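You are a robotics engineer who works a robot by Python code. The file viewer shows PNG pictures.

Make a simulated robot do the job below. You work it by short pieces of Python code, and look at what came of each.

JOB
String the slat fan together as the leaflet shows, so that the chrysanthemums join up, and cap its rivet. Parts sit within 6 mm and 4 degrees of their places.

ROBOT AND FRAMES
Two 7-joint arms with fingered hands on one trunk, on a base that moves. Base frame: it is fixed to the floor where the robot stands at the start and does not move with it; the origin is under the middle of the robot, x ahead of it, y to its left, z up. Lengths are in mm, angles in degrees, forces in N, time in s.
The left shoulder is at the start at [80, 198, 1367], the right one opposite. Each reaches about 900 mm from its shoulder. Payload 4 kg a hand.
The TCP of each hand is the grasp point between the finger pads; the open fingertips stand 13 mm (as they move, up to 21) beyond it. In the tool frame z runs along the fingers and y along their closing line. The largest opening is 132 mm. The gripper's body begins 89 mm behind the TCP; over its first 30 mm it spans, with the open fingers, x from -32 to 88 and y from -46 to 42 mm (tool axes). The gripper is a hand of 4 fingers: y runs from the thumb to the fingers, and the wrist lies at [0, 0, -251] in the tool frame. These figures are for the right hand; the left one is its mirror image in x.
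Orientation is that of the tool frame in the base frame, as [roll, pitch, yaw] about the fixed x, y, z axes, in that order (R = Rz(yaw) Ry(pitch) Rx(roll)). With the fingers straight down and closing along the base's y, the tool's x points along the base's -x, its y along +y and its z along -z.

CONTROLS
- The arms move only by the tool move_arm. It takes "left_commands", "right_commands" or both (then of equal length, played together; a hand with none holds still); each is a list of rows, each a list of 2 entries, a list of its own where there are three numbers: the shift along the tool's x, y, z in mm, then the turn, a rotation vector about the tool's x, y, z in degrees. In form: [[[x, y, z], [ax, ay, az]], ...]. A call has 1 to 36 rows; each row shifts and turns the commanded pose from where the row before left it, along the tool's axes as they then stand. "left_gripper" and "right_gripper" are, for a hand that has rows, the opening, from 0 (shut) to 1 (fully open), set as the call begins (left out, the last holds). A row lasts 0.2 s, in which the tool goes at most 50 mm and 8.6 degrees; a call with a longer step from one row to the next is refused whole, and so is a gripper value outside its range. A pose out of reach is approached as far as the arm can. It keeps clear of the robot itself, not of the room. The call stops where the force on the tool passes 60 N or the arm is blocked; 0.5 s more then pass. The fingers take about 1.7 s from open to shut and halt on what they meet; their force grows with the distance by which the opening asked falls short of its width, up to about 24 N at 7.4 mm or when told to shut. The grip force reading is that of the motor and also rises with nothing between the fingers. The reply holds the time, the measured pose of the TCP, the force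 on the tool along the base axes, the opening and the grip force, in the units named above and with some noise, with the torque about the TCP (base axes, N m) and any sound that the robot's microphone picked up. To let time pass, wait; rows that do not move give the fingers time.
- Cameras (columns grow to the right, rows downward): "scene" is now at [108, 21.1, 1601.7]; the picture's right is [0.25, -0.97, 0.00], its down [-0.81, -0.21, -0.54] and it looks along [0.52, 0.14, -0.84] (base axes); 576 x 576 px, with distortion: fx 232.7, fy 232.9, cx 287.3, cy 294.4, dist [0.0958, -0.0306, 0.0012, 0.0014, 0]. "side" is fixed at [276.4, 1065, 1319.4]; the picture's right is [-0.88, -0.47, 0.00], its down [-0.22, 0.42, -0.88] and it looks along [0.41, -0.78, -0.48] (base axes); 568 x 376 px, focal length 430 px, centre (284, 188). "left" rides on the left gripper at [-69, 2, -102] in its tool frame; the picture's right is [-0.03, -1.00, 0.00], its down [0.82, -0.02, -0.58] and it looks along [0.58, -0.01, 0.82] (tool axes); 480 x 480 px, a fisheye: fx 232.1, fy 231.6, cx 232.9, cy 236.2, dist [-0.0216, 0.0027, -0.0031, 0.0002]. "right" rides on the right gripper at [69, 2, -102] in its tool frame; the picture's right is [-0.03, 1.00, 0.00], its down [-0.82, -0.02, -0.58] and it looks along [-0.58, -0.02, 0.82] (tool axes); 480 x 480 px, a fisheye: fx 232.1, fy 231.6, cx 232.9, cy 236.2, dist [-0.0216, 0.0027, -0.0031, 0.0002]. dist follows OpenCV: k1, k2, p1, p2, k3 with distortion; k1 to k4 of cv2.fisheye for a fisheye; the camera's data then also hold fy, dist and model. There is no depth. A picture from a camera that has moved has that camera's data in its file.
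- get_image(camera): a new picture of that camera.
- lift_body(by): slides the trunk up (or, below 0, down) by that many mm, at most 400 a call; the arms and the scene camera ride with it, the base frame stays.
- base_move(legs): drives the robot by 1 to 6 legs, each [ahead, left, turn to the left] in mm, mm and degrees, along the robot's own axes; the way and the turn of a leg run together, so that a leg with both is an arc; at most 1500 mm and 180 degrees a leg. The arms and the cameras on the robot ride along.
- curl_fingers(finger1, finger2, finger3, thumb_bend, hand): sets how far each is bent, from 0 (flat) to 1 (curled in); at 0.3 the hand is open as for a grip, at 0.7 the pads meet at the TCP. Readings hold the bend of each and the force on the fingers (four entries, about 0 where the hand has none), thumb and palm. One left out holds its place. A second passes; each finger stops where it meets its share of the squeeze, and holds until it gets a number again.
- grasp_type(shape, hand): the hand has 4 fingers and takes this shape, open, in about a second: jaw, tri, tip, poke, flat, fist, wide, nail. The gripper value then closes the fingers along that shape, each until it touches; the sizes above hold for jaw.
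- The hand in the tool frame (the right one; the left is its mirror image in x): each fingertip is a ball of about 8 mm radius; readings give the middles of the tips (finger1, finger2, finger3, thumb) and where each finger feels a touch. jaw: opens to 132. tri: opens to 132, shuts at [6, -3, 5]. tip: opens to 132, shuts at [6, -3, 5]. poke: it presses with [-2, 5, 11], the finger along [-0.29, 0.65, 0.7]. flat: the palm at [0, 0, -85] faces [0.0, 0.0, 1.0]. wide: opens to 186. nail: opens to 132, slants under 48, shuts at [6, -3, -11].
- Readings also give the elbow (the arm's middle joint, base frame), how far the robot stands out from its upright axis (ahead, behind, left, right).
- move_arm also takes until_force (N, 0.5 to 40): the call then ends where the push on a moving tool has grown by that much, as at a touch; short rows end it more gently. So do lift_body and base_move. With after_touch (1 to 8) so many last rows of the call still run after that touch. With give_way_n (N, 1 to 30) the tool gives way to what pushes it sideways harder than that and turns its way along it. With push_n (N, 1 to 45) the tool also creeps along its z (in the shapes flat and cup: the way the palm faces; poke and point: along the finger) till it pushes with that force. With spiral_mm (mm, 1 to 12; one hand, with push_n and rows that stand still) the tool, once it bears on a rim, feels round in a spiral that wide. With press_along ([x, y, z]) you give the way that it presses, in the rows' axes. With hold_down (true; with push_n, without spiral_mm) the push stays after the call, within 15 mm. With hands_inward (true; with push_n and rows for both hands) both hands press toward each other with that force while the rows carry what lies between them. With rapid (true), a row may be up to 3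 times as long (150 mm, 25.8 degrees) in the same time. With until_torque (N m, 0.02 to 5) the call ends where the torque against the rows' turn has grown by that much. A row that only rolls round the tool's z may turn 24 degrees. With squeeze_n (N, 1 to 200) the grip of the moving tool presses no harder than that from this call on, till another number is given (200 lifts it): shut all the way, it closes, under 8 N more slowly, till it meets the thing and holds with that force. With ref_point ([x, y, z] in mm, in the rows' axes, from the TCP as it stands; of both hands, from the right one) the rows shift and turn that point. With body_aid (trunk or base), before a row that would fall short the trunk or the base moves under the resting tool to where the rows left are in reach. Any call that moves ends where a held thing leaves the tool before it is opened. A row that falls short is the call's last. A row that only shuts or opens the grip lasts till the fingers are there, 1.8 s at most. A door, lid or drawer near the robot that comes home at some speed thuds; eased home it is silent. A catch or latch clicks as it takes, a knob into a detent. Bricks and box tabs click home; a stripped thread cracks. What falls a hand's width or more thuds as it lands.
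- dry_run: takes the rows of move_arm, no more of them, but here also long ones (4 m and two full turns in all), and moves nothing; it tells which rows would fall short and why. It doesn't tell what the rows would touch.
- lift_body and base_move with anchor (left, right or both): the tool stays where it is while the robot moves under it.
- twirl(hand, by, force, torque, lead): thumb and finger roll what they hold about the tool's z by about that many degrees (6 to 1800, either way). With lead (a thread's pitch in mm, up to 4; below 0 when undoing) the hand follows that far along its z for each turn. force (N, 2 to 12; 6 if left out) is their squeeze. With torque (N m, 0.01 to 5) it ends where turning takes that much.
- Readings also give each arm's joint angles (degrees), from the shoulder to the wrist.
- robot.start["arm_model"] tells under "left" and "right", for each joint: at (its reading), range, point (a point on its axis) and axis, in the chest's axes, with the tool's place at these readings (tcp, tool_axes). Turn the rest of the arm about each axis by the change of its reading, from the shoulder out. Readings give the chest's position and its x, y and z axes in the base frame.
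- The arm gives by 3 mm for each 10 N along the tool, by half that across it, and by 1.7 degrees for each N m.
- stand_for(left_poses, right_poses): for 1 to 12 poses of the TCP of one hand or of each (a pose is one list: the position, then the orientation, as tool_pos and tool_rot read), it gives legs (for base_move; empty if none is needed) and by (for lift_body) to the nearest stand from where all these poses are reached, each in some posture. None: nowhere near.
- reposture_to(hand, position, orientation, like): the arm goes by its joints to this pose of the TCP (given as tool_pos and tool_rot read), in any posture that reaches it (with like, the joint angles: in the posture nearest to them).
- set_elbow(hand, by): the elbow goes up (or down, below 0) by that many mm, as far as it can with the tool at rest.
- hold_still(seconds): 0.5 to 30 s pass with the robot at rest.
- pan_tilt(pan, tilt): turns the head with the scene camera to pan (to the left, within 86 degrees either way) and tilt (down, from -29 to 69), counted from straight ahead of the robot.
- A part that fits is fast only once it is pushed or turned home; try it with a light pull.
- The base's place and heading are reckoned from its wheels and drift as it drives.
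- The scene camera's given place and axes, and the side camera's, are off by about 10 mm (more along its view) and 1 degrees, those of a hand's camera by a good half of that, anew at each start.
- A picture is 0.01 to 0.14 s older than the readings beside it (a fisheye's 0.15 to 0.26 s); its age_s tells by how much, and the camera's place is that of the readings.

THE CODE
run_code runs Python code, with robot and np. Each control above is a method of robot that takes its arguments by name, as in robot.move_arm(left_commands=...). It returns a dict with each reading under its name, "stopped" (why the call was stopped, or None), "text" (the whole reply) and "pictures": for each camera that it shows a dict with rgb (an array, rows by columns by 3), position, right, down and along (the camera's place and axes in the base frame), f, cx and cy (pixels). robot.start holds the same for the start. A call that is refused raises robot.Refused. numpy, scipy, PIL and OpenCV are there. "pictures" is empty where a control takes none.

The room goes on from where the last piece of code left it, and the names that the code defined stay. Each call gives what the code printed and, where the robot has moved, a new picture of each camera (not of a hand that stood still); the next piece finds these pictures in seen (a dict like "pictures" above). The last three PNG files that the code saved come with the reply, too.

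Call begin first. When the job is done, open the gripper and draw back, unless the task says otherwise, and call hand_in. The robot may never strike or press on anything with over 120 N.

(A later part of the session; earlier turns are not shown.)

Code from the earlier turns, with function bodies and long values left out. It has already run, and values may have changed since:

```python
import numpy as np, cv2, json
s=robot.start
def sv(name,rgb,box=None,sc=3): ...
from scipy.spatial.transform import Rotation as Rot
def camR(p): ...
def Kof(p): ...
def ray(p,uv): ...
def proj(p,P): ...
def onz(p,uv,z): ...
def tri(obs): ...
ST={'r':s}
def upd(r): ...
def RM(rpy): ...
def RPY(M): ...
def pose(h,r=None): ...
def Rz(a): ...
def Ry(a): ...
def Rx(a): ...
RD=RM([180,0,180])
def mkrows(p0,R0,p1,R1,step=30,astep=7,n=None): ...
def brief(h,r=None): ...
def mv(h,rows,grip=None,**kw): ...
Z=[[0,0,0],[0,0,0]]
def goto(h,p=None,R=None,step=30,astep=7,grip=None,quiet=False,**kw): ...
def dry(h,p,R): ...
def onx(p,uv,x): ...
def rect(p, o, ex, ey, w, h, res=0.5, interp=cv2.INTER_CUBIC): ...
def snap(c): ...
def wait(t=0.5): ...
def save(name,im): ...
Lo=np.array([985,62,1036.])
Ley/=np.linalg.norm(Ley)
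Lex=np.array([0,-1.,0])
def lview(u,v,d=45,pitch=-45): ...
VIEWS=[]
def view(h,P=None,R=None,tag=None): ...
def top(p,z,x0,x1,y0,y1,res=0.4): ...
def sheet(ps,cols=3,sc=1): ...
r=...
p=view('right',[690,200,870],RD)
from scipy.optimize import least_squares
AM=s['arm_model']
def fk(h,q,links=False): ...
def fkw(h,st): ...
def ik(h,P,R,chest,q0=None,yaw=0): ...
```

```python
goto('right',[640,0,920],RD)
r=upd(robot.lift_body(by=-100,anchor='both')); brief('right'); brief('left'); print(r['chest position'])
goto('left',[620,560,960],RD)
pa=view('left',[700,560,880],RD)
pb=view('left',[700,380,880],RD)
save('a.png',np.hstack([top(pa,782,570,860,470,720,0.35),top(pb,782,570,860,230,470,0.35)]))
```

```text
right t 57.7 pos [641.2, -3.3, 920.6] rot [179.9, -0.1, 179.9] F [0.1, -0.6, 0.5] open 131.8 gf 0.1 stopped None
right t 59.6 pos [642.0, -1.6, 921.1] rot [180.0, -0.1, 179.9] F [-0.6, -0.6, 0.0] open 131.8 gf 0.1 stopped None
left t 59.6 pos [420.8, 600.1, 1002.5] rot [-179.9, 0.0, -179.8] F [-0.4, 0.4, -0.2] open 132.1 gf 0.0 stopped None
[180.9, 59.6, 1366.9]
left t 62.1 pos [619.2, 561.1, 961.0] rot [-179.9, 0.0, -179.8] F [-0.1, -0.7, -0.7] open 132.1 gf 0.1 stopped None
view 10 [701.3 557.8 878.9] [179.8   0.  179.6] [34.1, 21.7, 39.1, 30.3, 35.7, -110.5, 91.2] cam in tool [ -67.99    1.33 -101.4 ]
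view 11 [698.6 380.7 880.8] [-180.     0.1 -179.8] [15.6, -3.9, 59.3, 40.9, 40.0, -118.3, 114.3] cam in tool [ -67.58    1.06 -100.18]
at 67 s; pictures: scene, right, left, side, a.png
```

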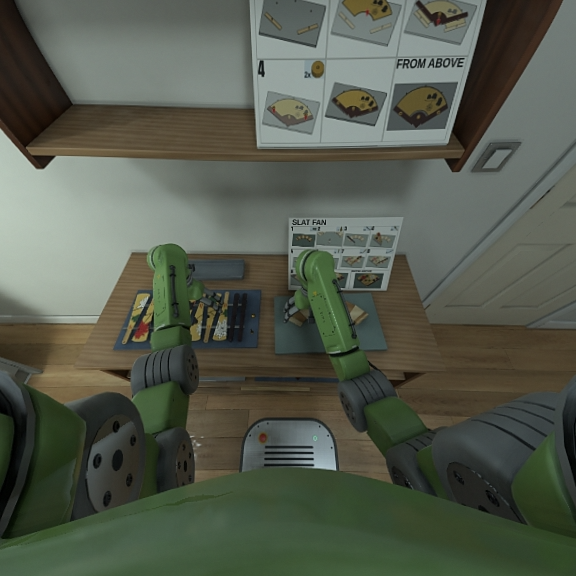

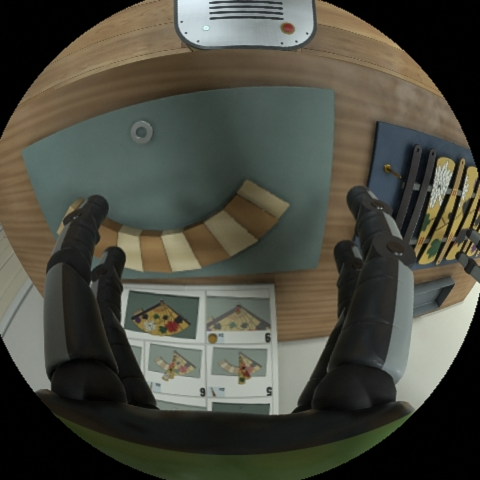

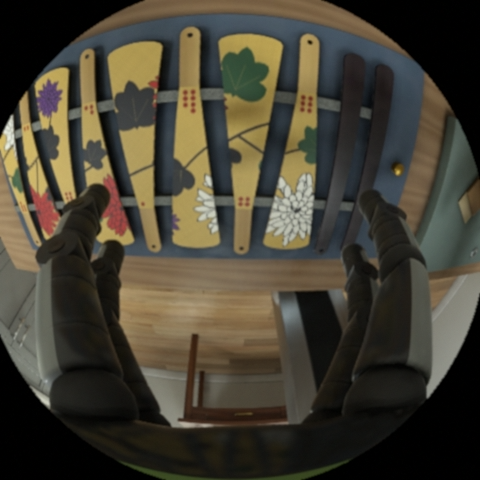

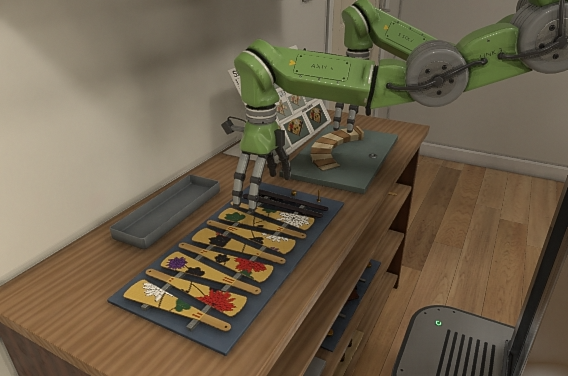

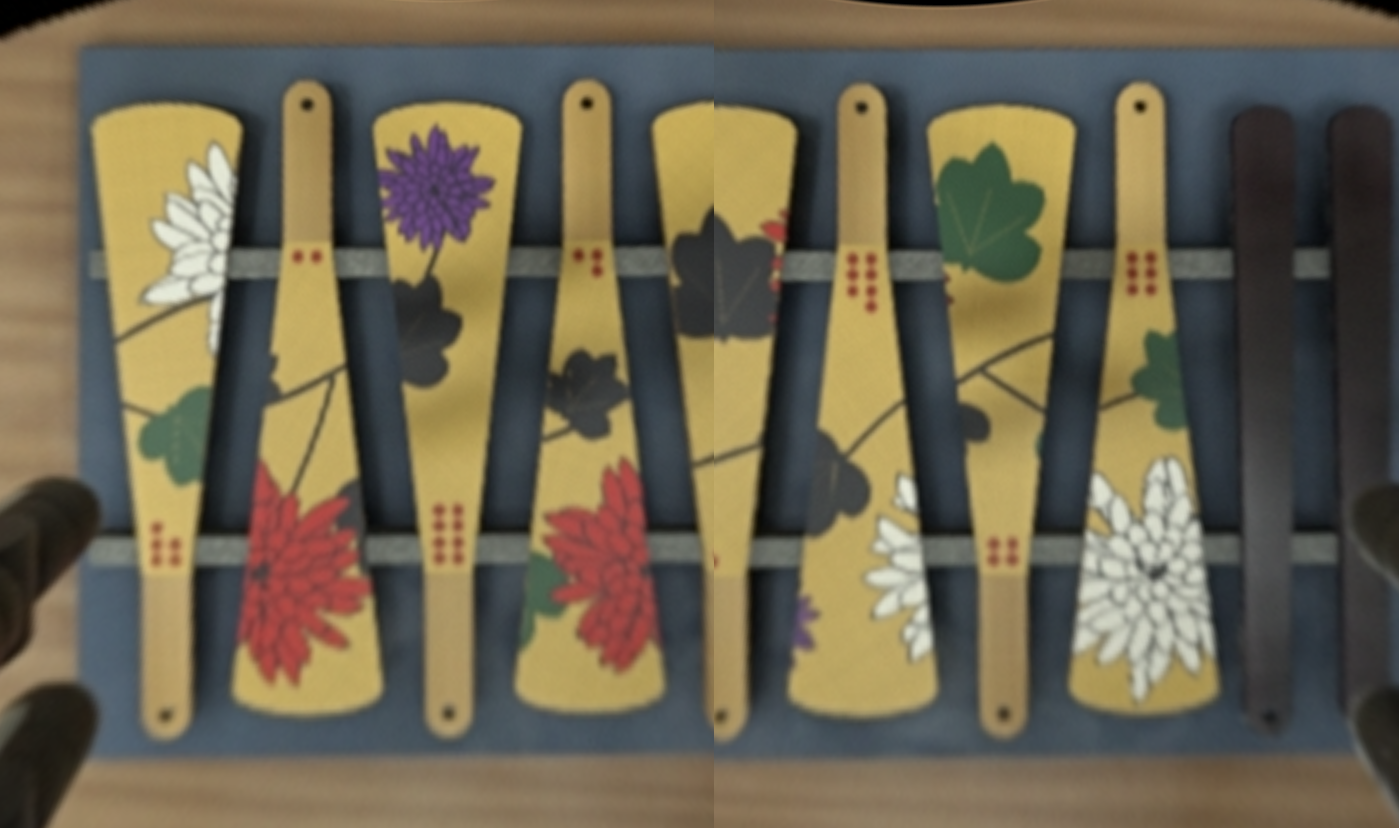

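```python
print(ST['r']['chest position'],ST['r']['trunk travel left (down, up)'])
FM=np.zeros((480,480),np.uint8); cv2.circle(FM,(233,236),243,1,-1)
cv2.fillPoly(FM,[np.array([(80,190),(112,190),(112,240),(130,245),(135,340),(165,404),(292,404),(328,330),(330,235),(343,232),(343,182),(375,182),(420,240),(420,400),(479,400),(479,479),(0,479),(0,385),(38,380),(38,250)])],0)
def camT(p): return p['tR'].T@(np.array(p['position'])-p['tp']), p['tR'].T@camR(p)
def withpose(p,pos,R):
    q=dict(p); q['position']=np.array(pos); q['right'],q['down'],q['along']=R.T; return q
def gray(p):
    if 'g' not in p: p['g']=p['rgb'].astype(np.float32).mean(2)
    return p['g']
def patch(p,X,ex,ey,half,res,mask=None):
    a=np.arange(-half,half+1e-6,res); u,v=np.meshgrid(a,a)
    P=X+u[...,None]*ex+v[...,None]*ey
    uv=proj(p,P.reshape(-1,3)).reshape(u.shape+(2,)).astype(np.float32)
    if uv.min()<1 or uv.max()>478: return None
    if mask is not None and mask[uv[...,1].round().astype(int),uv[...,0].round().astype(int)].min()==0: return None
    return cv2.remap(p['rgb'].astype(np.float32),uv[...,0],uv[...,1],cv2.INTER_CUBIC)
def match(big,tpl):
    c=cv2.matchTemplate(big,tpl,cv2.TM_CCOEFF_NORMED); _,mx,_,(i,j)=cv2.minMaxLoc(c)
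    if i in(0,c.shape[1]-1) or j in(0,c.shape[0]-1): return None,0
    g=np.array([c[j,i+1]-c[j,i-1],c[j+1,i]-c[j-1,i]])/2
    H=np.array([[c[j,i+1]-2*c[j,i]+c[j,i-1],(c[j+1,i+1]-c[j+1,i-1]-c[j-1,i+1]+c[j-1,i-1])/4],[0,c[j+1,i]-2*c[j,i]+c[j-1,i]]]);H[1,0]=H[0,1]
    d=-np.linalg.solve(H-1e-6*np.eye(2),g)
    if np.abs(d).max()>1.2: return None,0
    return np.array([i,j])+d-(np.array(c.shape[::-1])-1)/2,mx
EX,EY=np.array([0,-1.,0]),np.array([-1.,0,0])
def tp2w(px,x1,y1,res,z): return np.array([x1-px[1]*res,y1-px[0]*res,z])
feats=[]
for px,z in [((647,624),794),((97,741),789),((1212,679),789),((203,365),792),((343,455),792),((372,410),794),((297,230),797),((396,159),799),((505,104),802),((627,82),804),((754,82),806),((873,120),809),((990,176),811)]:
    X=onz(VIEWS[0],proj(VIEWS[0],tp2w(px,820,130,0.35,793)),z)[0]; feats.append([X,EX,EY,0])
im=rect(VIEWS[7],Lo,Lex,Ley,410,295,1.0); c=cv2.goodFeaturesToTrack(cv2.cvtColor(im,cv2.COLOR_RGB2GRAY)[150:],60,0.05,18)[:,0]+[0,150]
for u,v in c:
    X=Lo+u*Lex+v*Ley
    if patch(VIEWS[7],X,Lex,Ley,10,0.5,FM) is not None: feats.append([X,Lex,Ley,7])
print(len(feats))
def measure(cams,feats,half=9,srch=7,thr=0.8):
    obs=[]
    for k,(X,ex,ey,ref) in enumerate(feats):
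        tpl=patch(cams[ref],X,ex,ey,half,0.5,FM)
        if tpl is None: continue
        for i,p in cams.items():
            if patch(p,X,ex,ey,half,0.5,FM) is None: continue
            big=patch(p,X,ex,ey,half+srch,0.5)
            if big is None: continue
            d,sc=match(big,tpl)
            if d is not None and sc>thr: obs.append((i,k,proj(p,X+0.5*(d[0]*ex+d[1]*ey))[0]))
    return obs
cams={i:VIEWS[i] for i in range(10)}
obs=measure(cams,feats); print(len(obs),np.bincount([o[0] for o in obs]),np.bincount([o[1] for o in obs]))
for i in range(10): t,R=camT(VIEWS[i]); print(t,RPY(R))
```

```text
[181.8, 59.6, 1368.3] [-778.0, 62.0]
52
239 [45 31 14  9 14 12 32 48 32  2] [9 0 0 6 8 7 0 6 8 7 6 4 4 2 6 5 5 5 5 6 5 4 6 6 5 3 5 5 5 8 2 2 5 6 3 6 4 7 5 1 3 5 2 4 5 5 5 3 5 3 5 2]
[  69.73    3.06 -101.92] [-35.2    0.04  91.38]
[  68.82    1.76 -104.02] [-35.13   0.05  91.48]
[  71.06    1.79 -102.9 ] [-35.12  -0.06  91.5 ]
[  67.78    2.46 -102.67] [-35.27   0.05  91.46]
[  69.93    0.46 -101.1 ] [-35.3    0.11  91.46]
[  69.38    0.11 -103.88] [-35.29   0.06  91.39]
[  70.61    1.38 -102.03] [-35.19   0.08  91.48]
[  70.5     2.16 -103.33] [-35.34   0.02  91.51]
[  70.75    2.39 -102.84] [-35.31   0.03  91.45]
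[  69.59    2.08 -103.3 ] [-35.24  -0.03  91.53]
at 67 s; pictures: none, as the robot has not moved
```

```python
def BA(cams,feats,obs,hand0,src='both',sp=1.0,sr=0.1):
    ids=sorted(cams); nf=len(feats)
    t0,R0=hand0
    def unpack(x):
        t=t0+x[:3]; R=R0@Rot.from_rotvec(x[3:6],degrees=True).as_matrix(); C={}
        for n,i in enumerate(ids):
            d=x[6+6*n:12+6*n]; v=VIEWS[i]
            tR=Rot.from_rotvec(d[3:],degrees=True).as_matrix()@v['tR']; tp=v['tp']+d[:3]
            C[i]=withpose(v,tp+tR@t,tR@R); C[i]['ttp']=tp; C[i]['ttR']=tR
        X=np.array([f[0] for f in feats])+x[6+6*len(ids):].reshape(-1,3)
        return t,R,C,X
    oi=np.array([o[0] for o in obs]); ok=np.array([o[1] for o in obs]); ou=np.array([o[2] for o in obs])
    def f(x):
        t,R,C,X=unpack(x); res=np.zeros_like(ou)
        for i in ids:
            m=oi==i
            if m.any(): res[m]=proj(C[i],X[ok[m]])-ou[m]
        d=x[6:6+6*len(ids)].reshape(-1,6)
        return np.r_[res.ravel()/0.25,d[:,:3].ravel()/sp,d[:,3:].ravel()/sr,x[:3]/5,x[3:6]/0.7,x[6+6*len(ids):]/30]
    o=least_squares(f,np.zeros(6+6*len(ids)+3*nf),loss='soft_l1',f_scale=2,max_nfev=30)
    t,R,C,X=unpack(o.x); e=o.fun[:2*len(obs)]*0.25
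    cov=np.linalg.inv(o.jac.T@o.jac)
    print('rms',e.std(),'med',np.median(np.abs(e)),'t',t,'+-',np.sqrt(np.diag(cov)[:3]),'drot',o.x[3:6],'+-',np.sqrt(np.diag(cov)[3:6]))
    return t,R,C,X,o.x[6:6+6*len(ids)].reshape(-1,6)
tR0=np.mean([camT(VIEWS[i])[0] for i in range(10)],0); RR0=Rot.from_matrix([camT(VIEWS[i])[1] for i in range(10)]).mean().as_matrix()
for it in range(3):
    t,R,C,X,D=BA(cams,feats,obs,(tR0,RR0))
    for k in range(len(feats)): feats[k][0]=X[k]
    cams=C; obs=measure(cams,feats,srch=3); print(len(obs))
print(X[:13]); 
for i in range(10): print(D[i],'| given cam noise',VIEWS[i]['tR']@(camT(VIEWS[i])[0]-tR0),'| fk',fkw('right',VIEWS[i]['st'])[0]-VIEWS[i]['tp'])
```

```text
rms 0.19952252971661796 med 0.048145113089674396 t [  68.93    5.4  -101.4 ] +- [0.57 0.54 1.85] drot [ 0.18 -0.07  0.41] +- [0.08 0.11 0.14]
247
rms 0.10991746185124252 med 0.049115125970573104 t [  68.97    5.43 -100.76] +- [0.56 0.54 1.82] drot [ 0.18 -0.03  0.38] +- [0.08 0.11 0.14]
249
rms 0.10494987610322942 med 0.04963004766619861 t [  68.98    5.44 -100.55] +- [0.56 0.54 1.82] drot [ 0.18 -0.03  0.38] +- [0.08 0.11 0.14]
248
[[ 601.07  -92.75  785.5 ]
 [ 559.32   99.5   789.  ]
 [ 581.44 -298.19  789.  ]
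 [ 695.63   65.79  784.93]
 [ 662.93   15.84  785.31]
 [ 678.24    5.61  785.45]
 [ 737.41   23.93  797.  ]
 [ 765.05   -5.8   791.16]
 [ 781.54  -44.95  794.83]
 [ 787.5   -86.2   795.84]
 [ 783.41 -129.2   799.94]
 [ 770.43 -169.15  800.25]
 [ 749.15 -204.82  803.43]]
[ 0.24  0.68 -1.12  0.    0.02  0.03] | given cam noise [ 0.09  1.29 -0.88] | fk [-2.46  0.55 -0.62]
[ 0.47 -0.28  0.13 -0.01 -0.03  0.04] | given cam noise [ 0.99 -0.01  1.22] | fk [-1.91 -1.23  1.78]
[-0.56 -0.83 -0.12 -0.01  0.   -0.04] | given cam noise [-0.9  -0.87  0.1 ] | fk [-2.09 -2.11  1.65]
[ 0.26 -0.23  0.3  -0.01 -0.   -0.06] | given cam noise [-0.7   2.03 -0.13] | fk [-1.47 -1.51  1.37]
[ 0.25 -0.99 -0.48 -0.03  0.03 -0.03] | given cam noise [-1.   -0.85 -1.7 ] | fk [-2.6  -1.48  0.65]
[-0.67  0.26  0.24  0.03  0.02 -0.06] | given cam noise [-1.61 -0.57  1.09] | fk [-3.   -0.48  0.94]
[-0.23  0.19  0.35  0.    0.01 -0.01] | given cam noise [-1.01 -0.39 -0.46] | fk [-0.69 -2.35  0.8 ]
[-0.06  0.67  0.43  0.03 -0.07  0.12] | given cam noise [-0.82  0.39  0.27] | fk [-1.38 -1.04  0.66]
[-0.06  0.51  0.26 -0.02  0.03  0.07] | given cam noise [-0.93  0.63  0.04] | fk [-2.53 -1.27  0.84]
[ 0.32 -0.06 -0.11  0.01 -0.03 -0.03] | given cam noise [0.22 0.32 0.51] | fk [-1.56 -1.55  1.36]
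at 67 s; pictures: none, as the robot has not moved
```

```python
MOUNT={'right':(t.copy(),R.copy())}
JC=dict(C); JF=[list(f) for f in feats]
def cal(p):
    t,R=MOUNT[p['hand']]; return withpose(p,p['tp']+p['tR']@t,p['tR']@R)
def toolcam(p):
    t,R=MOUNT[p['hand']]; return withpose(p,t,R)
def ballpts(c,X,r):
    d=X-c['position']; L=np.linalg.norm(d); d=d/L; a=np.cross(d,[0,1,0.1]); a/=np.linalg.norm(a); b=np.cross(d,a)
    th=np.linspace(0,2*np.pi,40); k=r/np.sqrt(1-(r/L)**2)
    return proj(c,X+k*(np.cos(th)[:,None]*a+np.sin(th)[:,None]*b))
def overlay(p,curves,box=None,sc=4,gamma=1.0,pts=False):
    box=box or (0,0,p['rgb'].shape[1],p['rgb'].shape[0])
    im=p['rgb'][box[1]:box[3],box[0]:box[2]]
    if gamma!=1: im=(255*(im/255.)**gamma).astype(np.uint8)
    im=np.ascontiguousarray(cv2.resize(im,None,fx=sc,fy=sc,interpolation=cv2.INTER_CUBIC))
    cols=[(255,0,0),(0,255,0),(0,128,255),(255,0,255),(0,255,255),(255,255,0)]
    for n,c in enumerate(curves):
        q=((np.array(c).reshape(-1,2)-box[:2]+0.5)*sc-0.5)
        if pts or len(q)==1:
            for a in q: cv2.circle(im,tuple((a*16).round().astype(int)),20,cols[n%6],-1,cv2.LINE_AA,4)
        else: cv2.polylines(im,[(q*16).round().astype(np.int32)],False,cols[n%6],1,cv2.LINE_AA,4)
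    return im
p=VIEWS[0]; c=toolcam(p)
cur=[ballpts(c,np.array(x),8) for x in p['st']['right_fingertips']]
save('a.png',np.hstack([overlay(p,cur,(60,170,150,290),7,0.6),overlay(p,cur,(320,170,410,290),7,0.6)]))
goto('left',[560,480,980],RD)
r=upd(robot.lift_body(by=-90,anchor='both')); print(r['text'])
```

```text
left t 69.2 pos [559.3, 480.9, 981.5] rot [-179.9, 0.1, -179.9] F [-0.1, 0.0, 0.6] open 132.1 gf 0.2 stopped None
time: 71.2
left_tool_pos: [559.8, 480.7, 983.6]
left_tool_rot: [180.0, 0.0, -179.9]
left_wrist_force: [-0.1, 0.3, -0.6]
left_torque: [0.02, -0.01, -0.02]
left_opening: 132.1
left_gripper_force: 0.1
left_shape: jaw
left_bend: [0.3, 0.3, 0.3, 0.3]
left_finger forces: [0.0, 0.0, 0.0, 0.1, 0.0, 0.1]
left_fingertips: [[-18.8, 73.3, 5.2], [18.4, 73.8, 4.6], [18.0, -73.4, 4.8], [-18.3, -73.2, 4.6]]
left_joint angles: [36.6, -29.3, 87.4, 54.9, 60.8, -148.8, 114.2]
left_elbow: [321.6, 306.0, 1146.8]
left hand out of reach, approached as far as the arm can: row 1
right_tool_pos: [641.2, -2.3, 921.8]
right_tool_rot: [180.0, -0.1, 179.9]
right_wrist_force: [0.5, 0.2, 0.3]
right_torque: [0.01, 0.0, 0.0]
right_opening: 131.8
right_gripper_force: 0.1
right_shape: jaw
right_bend: [0.3, 0.3, 0.3, 0.3]
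right_finger forces: [0.0, 0.0, 0.0, 0.0, 0.1, 0.1]
right_fingertips: [[17.3, 73.9, 5.1], [-18.5, 74.5, 5.8], [-17.6, -73.7, 4.9], [18.3, -74.2, 4.9]]
right_joint angles: [-19.4, -3.2, 37.8, 82.3, 109.7, 159.7, 39.4]
right_elbow: [367.6, -99.1, 1068.5]
trunk travel left (down, up): [-763.0, 77.0]
robot x, y, heading: [176.8, 59.4, 0.3]
stands out: [524.0, 275.0, 505.0, 283.0]
chest position: [180.8, 58.9, 1354.2]
chest axes: [[1.0, 0.0024, -0.0017], [-0.0024, 1.0, -0.0008], [0.0017, 0.0008, 1.0]]
head pan, tilt: [0.1, 57.0]
at 71 s; pictures: scene, left, side, a.png
```

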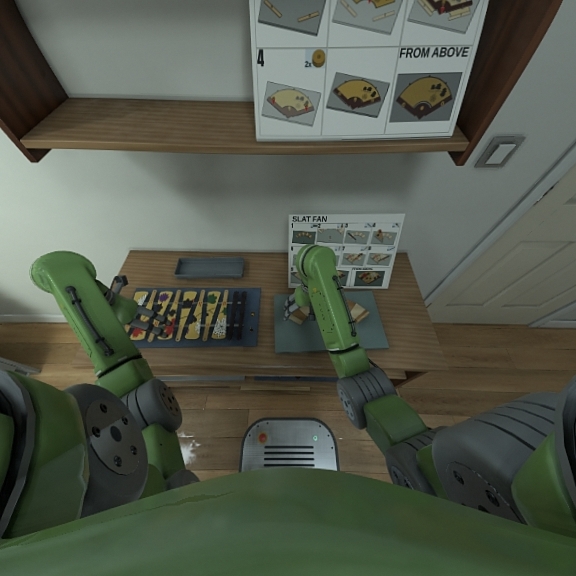

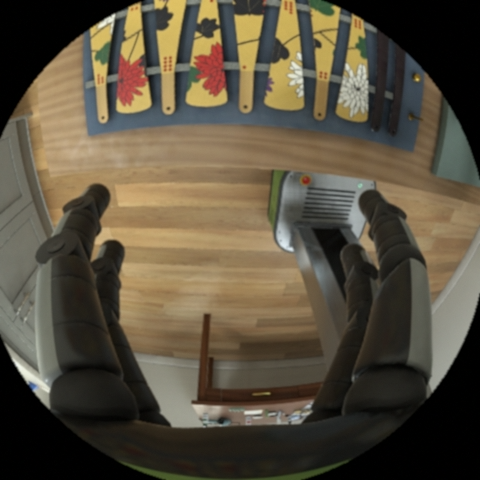

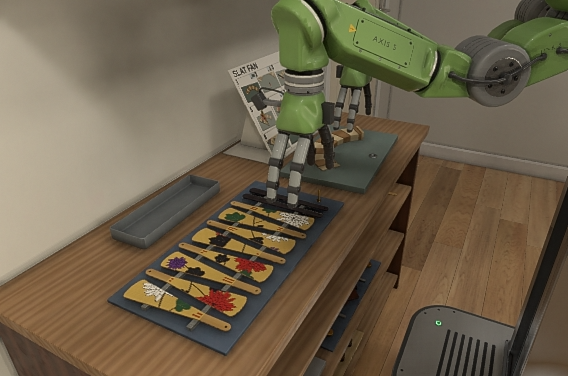

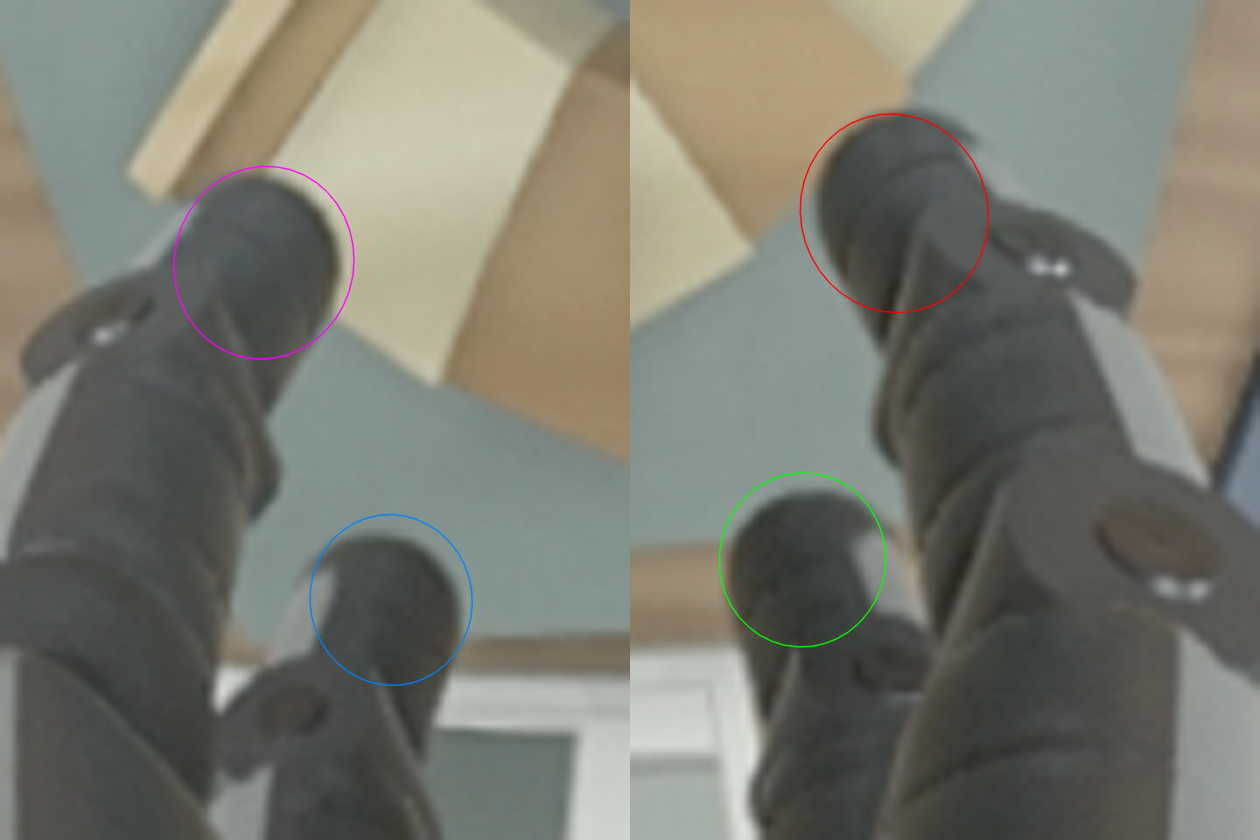

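```python
goto('right',[680,-60,960],RD)
r=upd(robot.lift_body(by=-75)); brief('right'); brief('left'); print(r['chest position'],r['right_joint angles'],r['left_joint angles'],r['right_elbow'],r['left_elbow'])
for P,R in [([660,200,840],Ry(-35)@RD),([660,200,835],Rz(30)@Ry(-35)@RD),([640,-93,840],Ry(-25)@RD)]: print(dry('right',P,R))
```

```text
right t 72.4 pos [680.0, -61.4, 961.2] rot [179.9, -0.2, 179.9] F [-0.6, 0.1, 0.4] open 131.8 gf 0.1 stopped None
right t 73.9 pos [681.1, -61.1, 886.6] rot [180.0, -0.1, 179.9] F [0.1, 0.0, 0.0] open 131.8 gf 0.1 stopped None
left t 73.9 pos [558.8, 481.3, 908.7] rot [180.0, 0.0, -179.9] F [1.3, 0.0, -0.5] open 132.1 gf 0.1 stopped None
[180.8, 60.3, 1306.4] [-10.1, -2.5, 46.1, 71.4, 114.9, 154.0, 35.3] [36.7, -26.3, 77.0, 61.6, 59.5, -147.2, 112.9] [390.9, -115.2, 1045.0] [321.8, 302.8, 1078.3]
every row is in reach
right fingertips at the last pose, as now bent (base frame): [[647.0, 274.0, 826.0], [676.0, 274.0, 846.0], [676.0, 126.0, 846.0], [647.0, 126.0, 826.0]]
every row is in reach
right fingertips at the last pose, as now bent (base frame): [[611.0, 258.0, 821.0], [637.0, 273.0, 841.0], [711.0, 145.0, 841.0], [685.0, 130.0, 821.0]]
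every row is in reach
right fingertips at the last pose, as now bent (base frame): [[625.0, -19.0, 828.0], [657.0, -19.0, 843.0], [657.0, -167.0, 843.0], [625.0, -167.0, 827.0]]
at 74 s; pictures: scene, right, left, side
```

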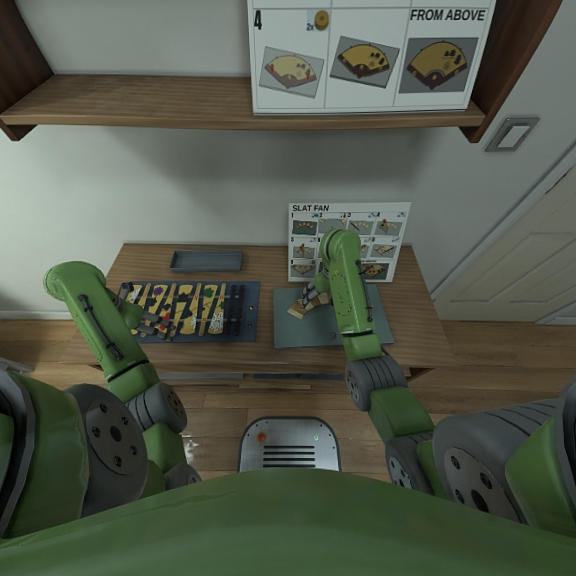

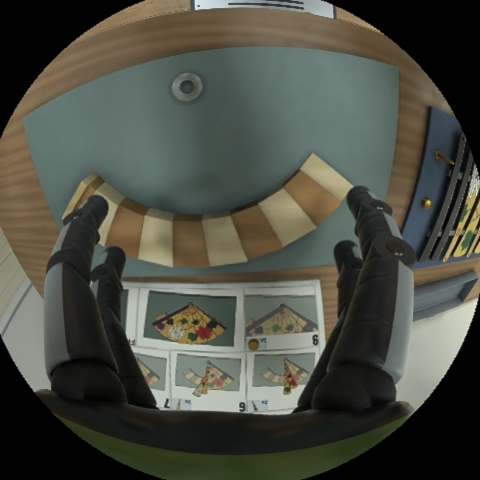

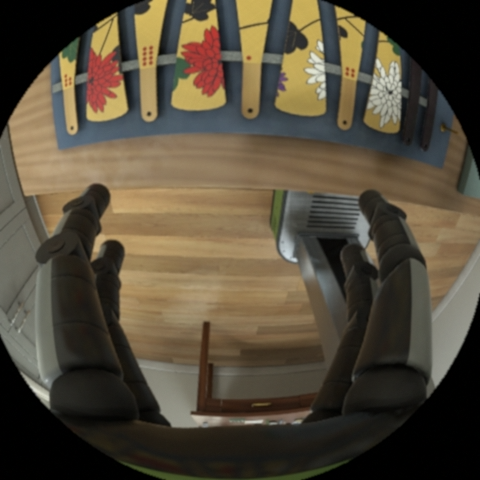

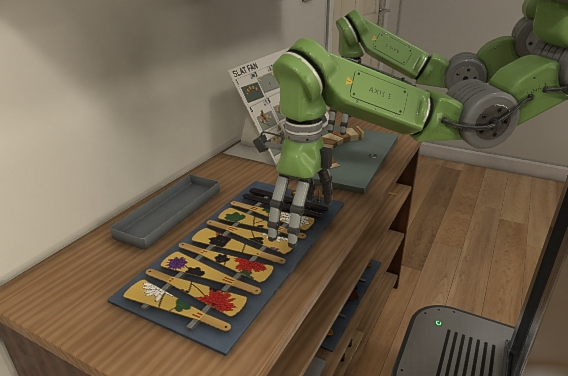

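```python
def vcam(p,X,half,res,up=(0,0,1)):
    # perspective-correct crop facing point X, mm scale
    X=np.array(X,float); d=X-p['position']; d/=np.linalg.norm(d); ex=np.cross(d,up); ex/=np.linalg.norm(ex); ey=np.cross(d,ex)
    return rect(p,X-half*ex-half*ey,ex,ey,2*half,2*half,res)
def gam(im,g=0.7): return (255*(im/255.)**g).astype(np.uint8)
p1=view('right',[660,-93,835],Ry(-40)@RD)
goto('right',[680,60,900],Ry(-35)@RD,quiet=True)
p2=view('right',[680,198,850],Ry(-40)@RD)
p3=view('right',[735,198,850],Ry(-40)@RD)
save('a.png',gam(np.hstack([vcam(cal(p1),[601,-93,786],25,0.1),vcam(cal(p2),[634,197,790],25,0.1),vcam(cal(p3),[705,197,780],25,0.1)])))
```

```text
view 12 [657.7 -92.4 834.6] [179.9  39.9 179.8] [-10.5, -25.0, 15.7, 114.4, 150.7, 77.6, 79.6] cam in tool [  68.61    1.77 -102.07]
view 13 [680.  198.3 851.1] [-179.6   39.8 -179.4] [-52.2, 7.5, 14.9, 82.8, 120.1, 95.5, 111.6] cam in tool [  69.48    1.93 -102.81]
view 14 [735.  197.2 849.7] [179.8  40.3 179.8] [-46.9, 14.8, 12.4, 75.2, 124.6, 88.7, 112.0] cam in tool [  69.31    3.34 -103.35]
at 83 s; pictures: scene, right, side, a.png
```

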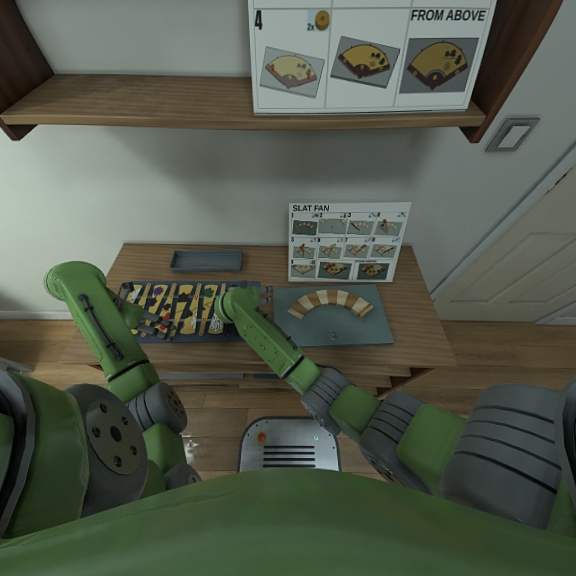

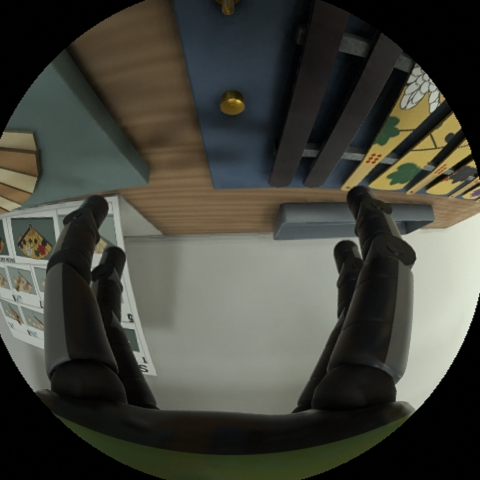

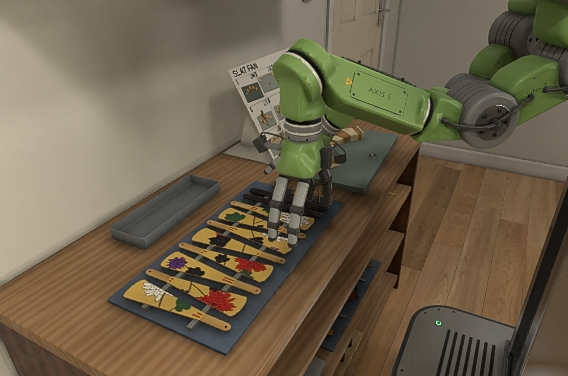

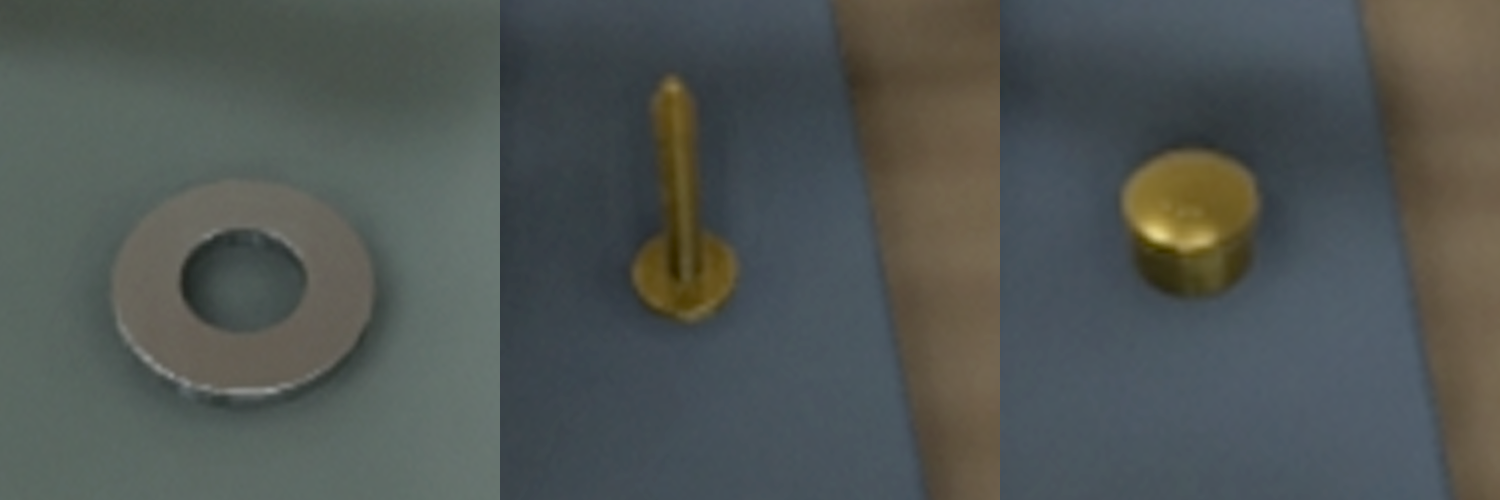

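```python
def vc2pix(p,X,half,res,px,up=(0,0,1)):
    X=np.array(X,float); d=X-p['position']; d/=np.linalg.norm(d); ex=np.cross(d,up); ex/=np.linalg.norm(ex); ey=np.cross(d,ex)
    return proj(p,X+(px[0]*res-half)*ex+(px[1]*res-half)*ey)[0]
c9=JC[9]; c13=cal(VIEWS[13]); c14=cal(VIEWS[14]); c12=cal(VIEWS[12])
def t9(px): return proj(VIEWS[9],tp2w(px,800,370,0.2,780))[0]
print('head',tri([(c9,t9((854,775))),(c13,vc2pix(c13,[634,197,790],25,0.1,(185,274)))]))
print('tip',tri([(c9,t9((856,752))),(c13,vc2pix(c13,[634,197,790],25,0.1,(173,80)))]))
print('cap top',tri([(c9,t9((853,415))),(c14,vc2pix(c14,[705,197,780],25,0.1,(191,202)))]))
print('socket',tri([(c12,vc2pix(c12,[601,-93,786],25,0.1,(243,281)))]+[(JC[o[0]],o[2]) for o in obs if o[1]==0]))
p4=view('right',[640,197,850],RD)
p5=view('right',[650,190,860],Rz(80)@RD)
save('a.png',gam(np.hstack([vcam(cal(p),[640,197,790],30,0.12) for p in (p4,p5)])))
```

```text
head (array([646.36, 203.49, 769.85]), [0.2, 0.2])
tip (array([645.81, 203.28, 802.58]), [0.2, 0.2])
cap top (array([720.45, 202.87, 770.81]), [0.2, 0.2])
socket (array([600.9 , -92.88, 783.25]), [1.5, 0.1, 0.8, 0.3, 0.3, 0.2, 0.2, 0.2, 0.5, 0.9])
view 15 [639.6 197.6 848.7] [-179.9   -0.2 -179.8] [-41.4, 21.7, 20.9, 63.4, 130.0, 134.4, 81.4] cam in tool [  70.25    2.67 -102.36]
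view 16 [650.1 190.9 860.3] [ 180.    -0.1 -100.3] [-40.0, 18.4, 31.8, 55.0, 130.9, 133.1, 1.5] cam in tool [  68.69    2.29 -102.88]
at 90 s; pictures: scene, right, side, a.png
```

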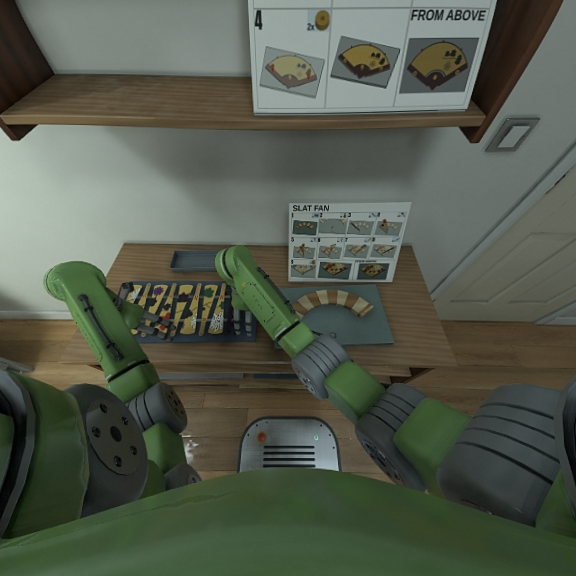

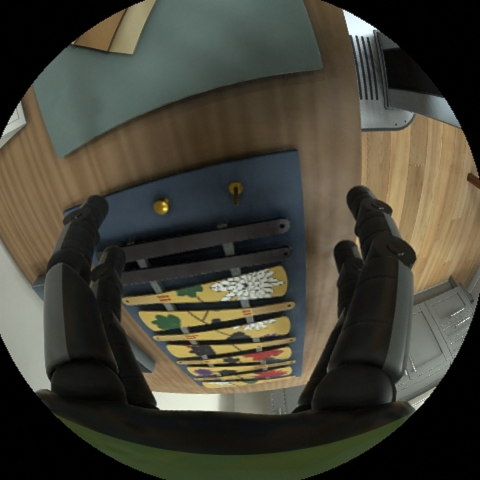

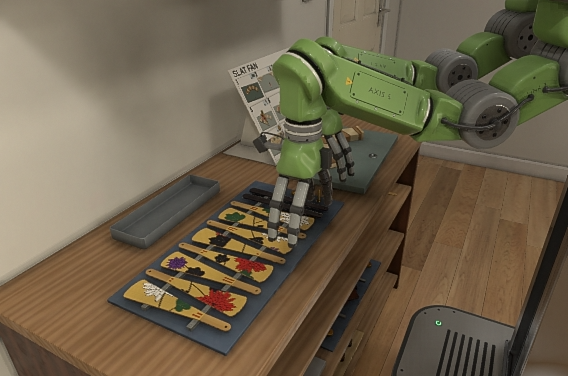

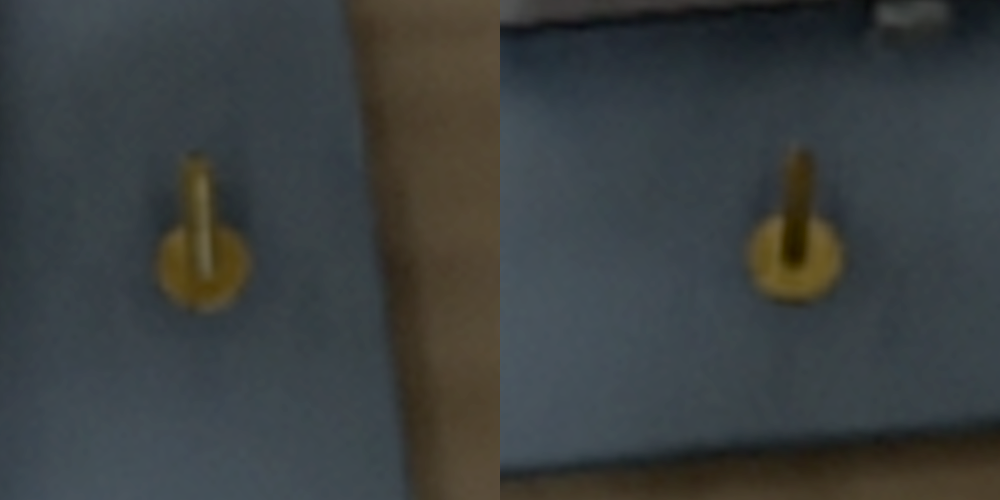

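```python
c15=cal(p4); c16=cal(p5)
RH,e=tri([(c9,t9((854,775))),(c13,vc2pix(c13,[634,197,790],25,0.1,(185,274))),(c15,vc2pix(c15,[640,197,790],30,0.12,(203,267))),(c16,vc2pix(c16,[640,197,790],30,0.12,(296,258)))]);print(RH,e)
print(tri([(c9,t9((856,752))),(c13,vc2pix(c13,[634,197,790],25,0.1,(173,80))),(c15,vc2pix(c15,[640,197,790],30,0.12,(196,155))),(c16,vc2pix(c16,[640,197,790],30,0.12,(300,148)))]))
def circ(X,r,n=40,R=np.eye(3)):
    th=np.linspace(0,2*np.pi,n); return np.array(X)+np.c_[r*np.cos(th),r*np.sin(th),0*th]@R.T
def ovat(c,X,curves3,half=20,sc=10,g=0.7):
    u=proj(c,X)[0].round().astype(int); u=np.clip(u,half,np.array(c['rgb'].shape[1::-1])-half); return overlay(c,[proj(c,k) for k in curves3],(u[0]-half,u[1]-half,u[0]+half,u[1]+half),sc,g)
CP=np.array([717.5,202.8,776])
save('a.png',sheet([ovat(c,CP,[circ(CP,7),circ(CP-[0,0,9],7)],20,9) for c in (c9,c13,c14,c15,c16)]+[ovat(c,RH+[0,0,12],[circ(RH,6),circ(RH+[0,0,28],2),[RH+[0,0,33]]],36,5) for c in (c13,c15,c16)],4))
```

```text
[646.55 203.34 770.08] [0.2, 0.5, 0.6, 0.5]
(array([646.13, 203.14, 802.91]), [0.4, 0.6, 0.7, 0.4])
at 90 s; pictures: a.png
```

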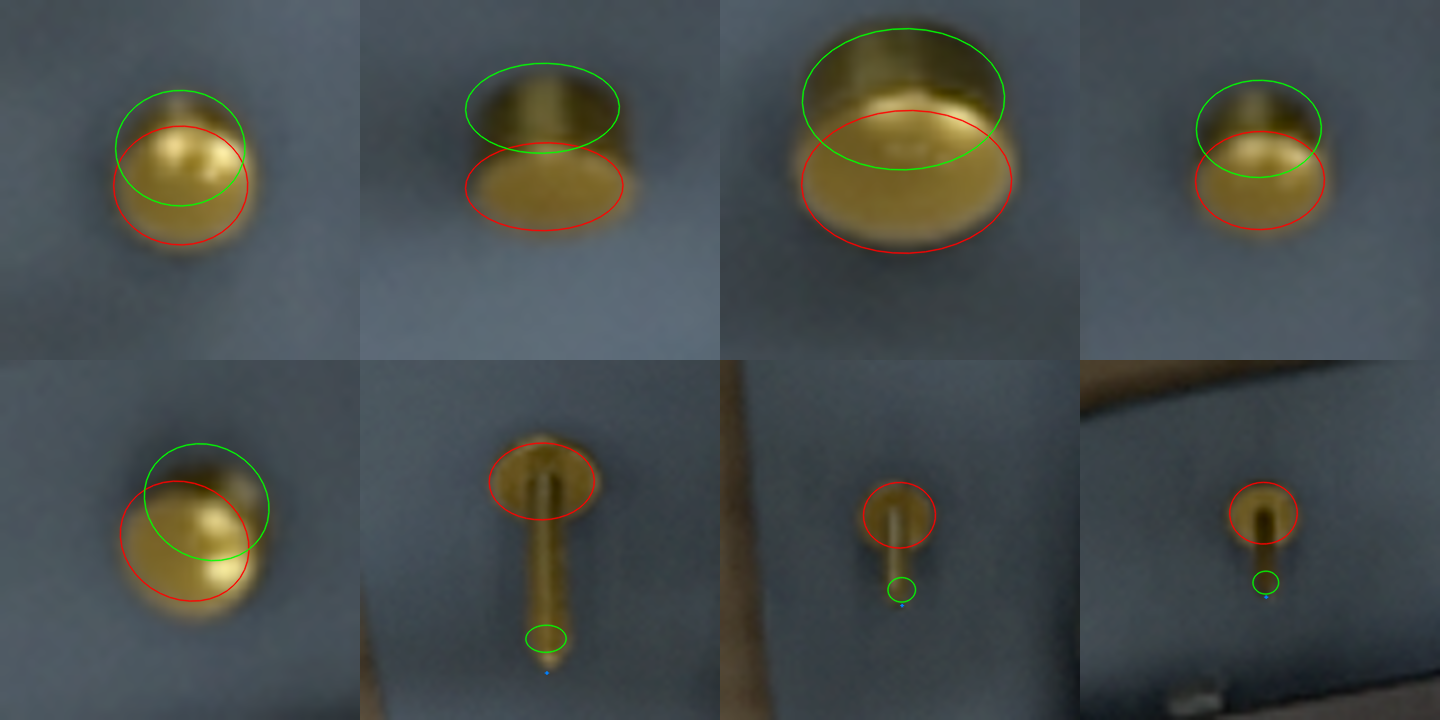

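```python
goto('right',[640,100,890],RD)
ims=[]
for sh in ('tip','nail','jaw'):
    r=upd(robot.grasp_type(shape=sh,hand='right')); print(sh,r['right_opening'],r['right_fingertips'])
    for g in (0.3,0.18,0.1,0.03):
        r=mv('right',[Z]*3,g); r=wait(1.0); print(' ',g,r['right_opening'],r['right_fingertips'],r['right_bend'],r['right_gripper_force'])
        if g in(0.18,0.03): ims.append(gam(snap('right')['rgb']))
    mv('right',[Z]*3,0.6); wait(0.7)
save('a.png',sheet([ims[i] for i in (0,2,4,1,3,5)]))
```

```text
right t 93.1 pos [639.4, 100.1, 890.0] rot [179.7, 0.3, -179.8] F [-0.3, 0.3, 0.6] open 131.8 gf 0.2 stopped None
tip 131.8 [[17.3, 73.9, 5.1], [-18.5, 74.5, 5.8], [-17.6, -73.7, 4.9], [18.3, -74.2, 4.9]]
  0.3 37.6 [[18.9, 27.4, 5.9], [-17.5, 26.5, 5.3], [-18.0, -27.0, 6.2], [18.2, -26.3, 5.9]] [0.58, 0.58, 0.58, 0.59] 0.1
  0.18 23.2 [[18.2, 20.8, 5.6], [-18.5, 20.5, 4.9], [-18.0, -19.9, 4.9], [18.4, -19.4, 5.0]] [0.63, 0.63, 0.63, 0.63] 0.0
  0.1 13.6 [[18.7, 14.6, 4.5], [-17.7, 13.6, 4.9], [-18.1, -13.8, 4.7], [17.7, -15.6, 5.4]] [0.66, 0.66, 0.66, 0.66] 0.0
  0.03 4.2 [[18.4, 8.5, 4.8], [-18.6, 9.7, 4.9], [-17.9, -10.1, 5.1], [18.5, -10.2, 5.1]] [0.7, 0.69, 0.69, 0.69] 0.0
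nail 127.5 [[18.3, 74.0, 5.8], [-18.0, 74.2, 4.7], [-18.0, -74.2, 4.9], [18.2, -74.3, 5.9]]
  0.3 39.6 [[17.8, 28.3, -11.1], [-17.9, 27.9, -11.1], [-18.2, -27.8, -11.7], [17.7, -27.7, -10.1]] [0.62, 0.62, 0.62, 0.47] 0.2
  0.18 23.3 [[18.6, 20.1, -10.5], [-18.0, 19.6, -10.6], [-17.8, -19.7, -11.1], [17.9, -20.2, -11.1]] [0.68, 0.68, 0.68, 0.52] 0.1
  0.1 11.8 [[17.5, 13.3, -11.3], [-18.9, 13.8, -10.5], [-17.6, -13.9, -11.2], [17.9, -13.1, -11.2]] [0.72, 0.72, 0.72, 0.56] 0.1
  0.03 3.6 [[17.9, 10.6, -10.8], [-18.2, 10.3, -10.8], [-17.5, -10.2, -11.4], [18.6, -9.6, -10.8]] [0.74, 0.74, 0.74, 0.6] 0.1
jaw 129.1 [[17.8, 74.5, 4.8], [-18.0, 72.9, 4.8], [-17.4, -73.5, 5.1], [17.6, -72.5, 5.7]]
  0.3 38.0 [[17.8, 27.5, 5.3], [-17.8, 27.2, 5.5], [-17.1, -27.2, 4.8], [17.8, -28.1, 5.3]] [0.58, 0.58, 0.58, 0.58] 0.1
  0.18 23.6 [[18.3, 19.7, 5.6], [-18.4, 19.6, 5.1], [-17.7, -19.7, 4.8], [17.6, -19.8, 4.5]] [0.63, 0.63, 0.63, 0.63] 0.2
  0.1 12.6 [[17.7, 13.8, 4.9], [-18.3, 15.1, 5.1], [-17.8, -15.3, 4.1], [18.2, -13.7, 5.0]] [0.66, 0.66, 0.66, 0.66] 0.0
  0.03 4.5 [[17.4, 9.8, 5.4], [-17.8, 10.1, 5.4], [-17.2, -9.7, 4.8], [18.4, -9.6, 4.8]] [0.69, 0.69, 0.69, 0.69] 0.1
at 134 s; pictures: scene, right, side, a.png
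```

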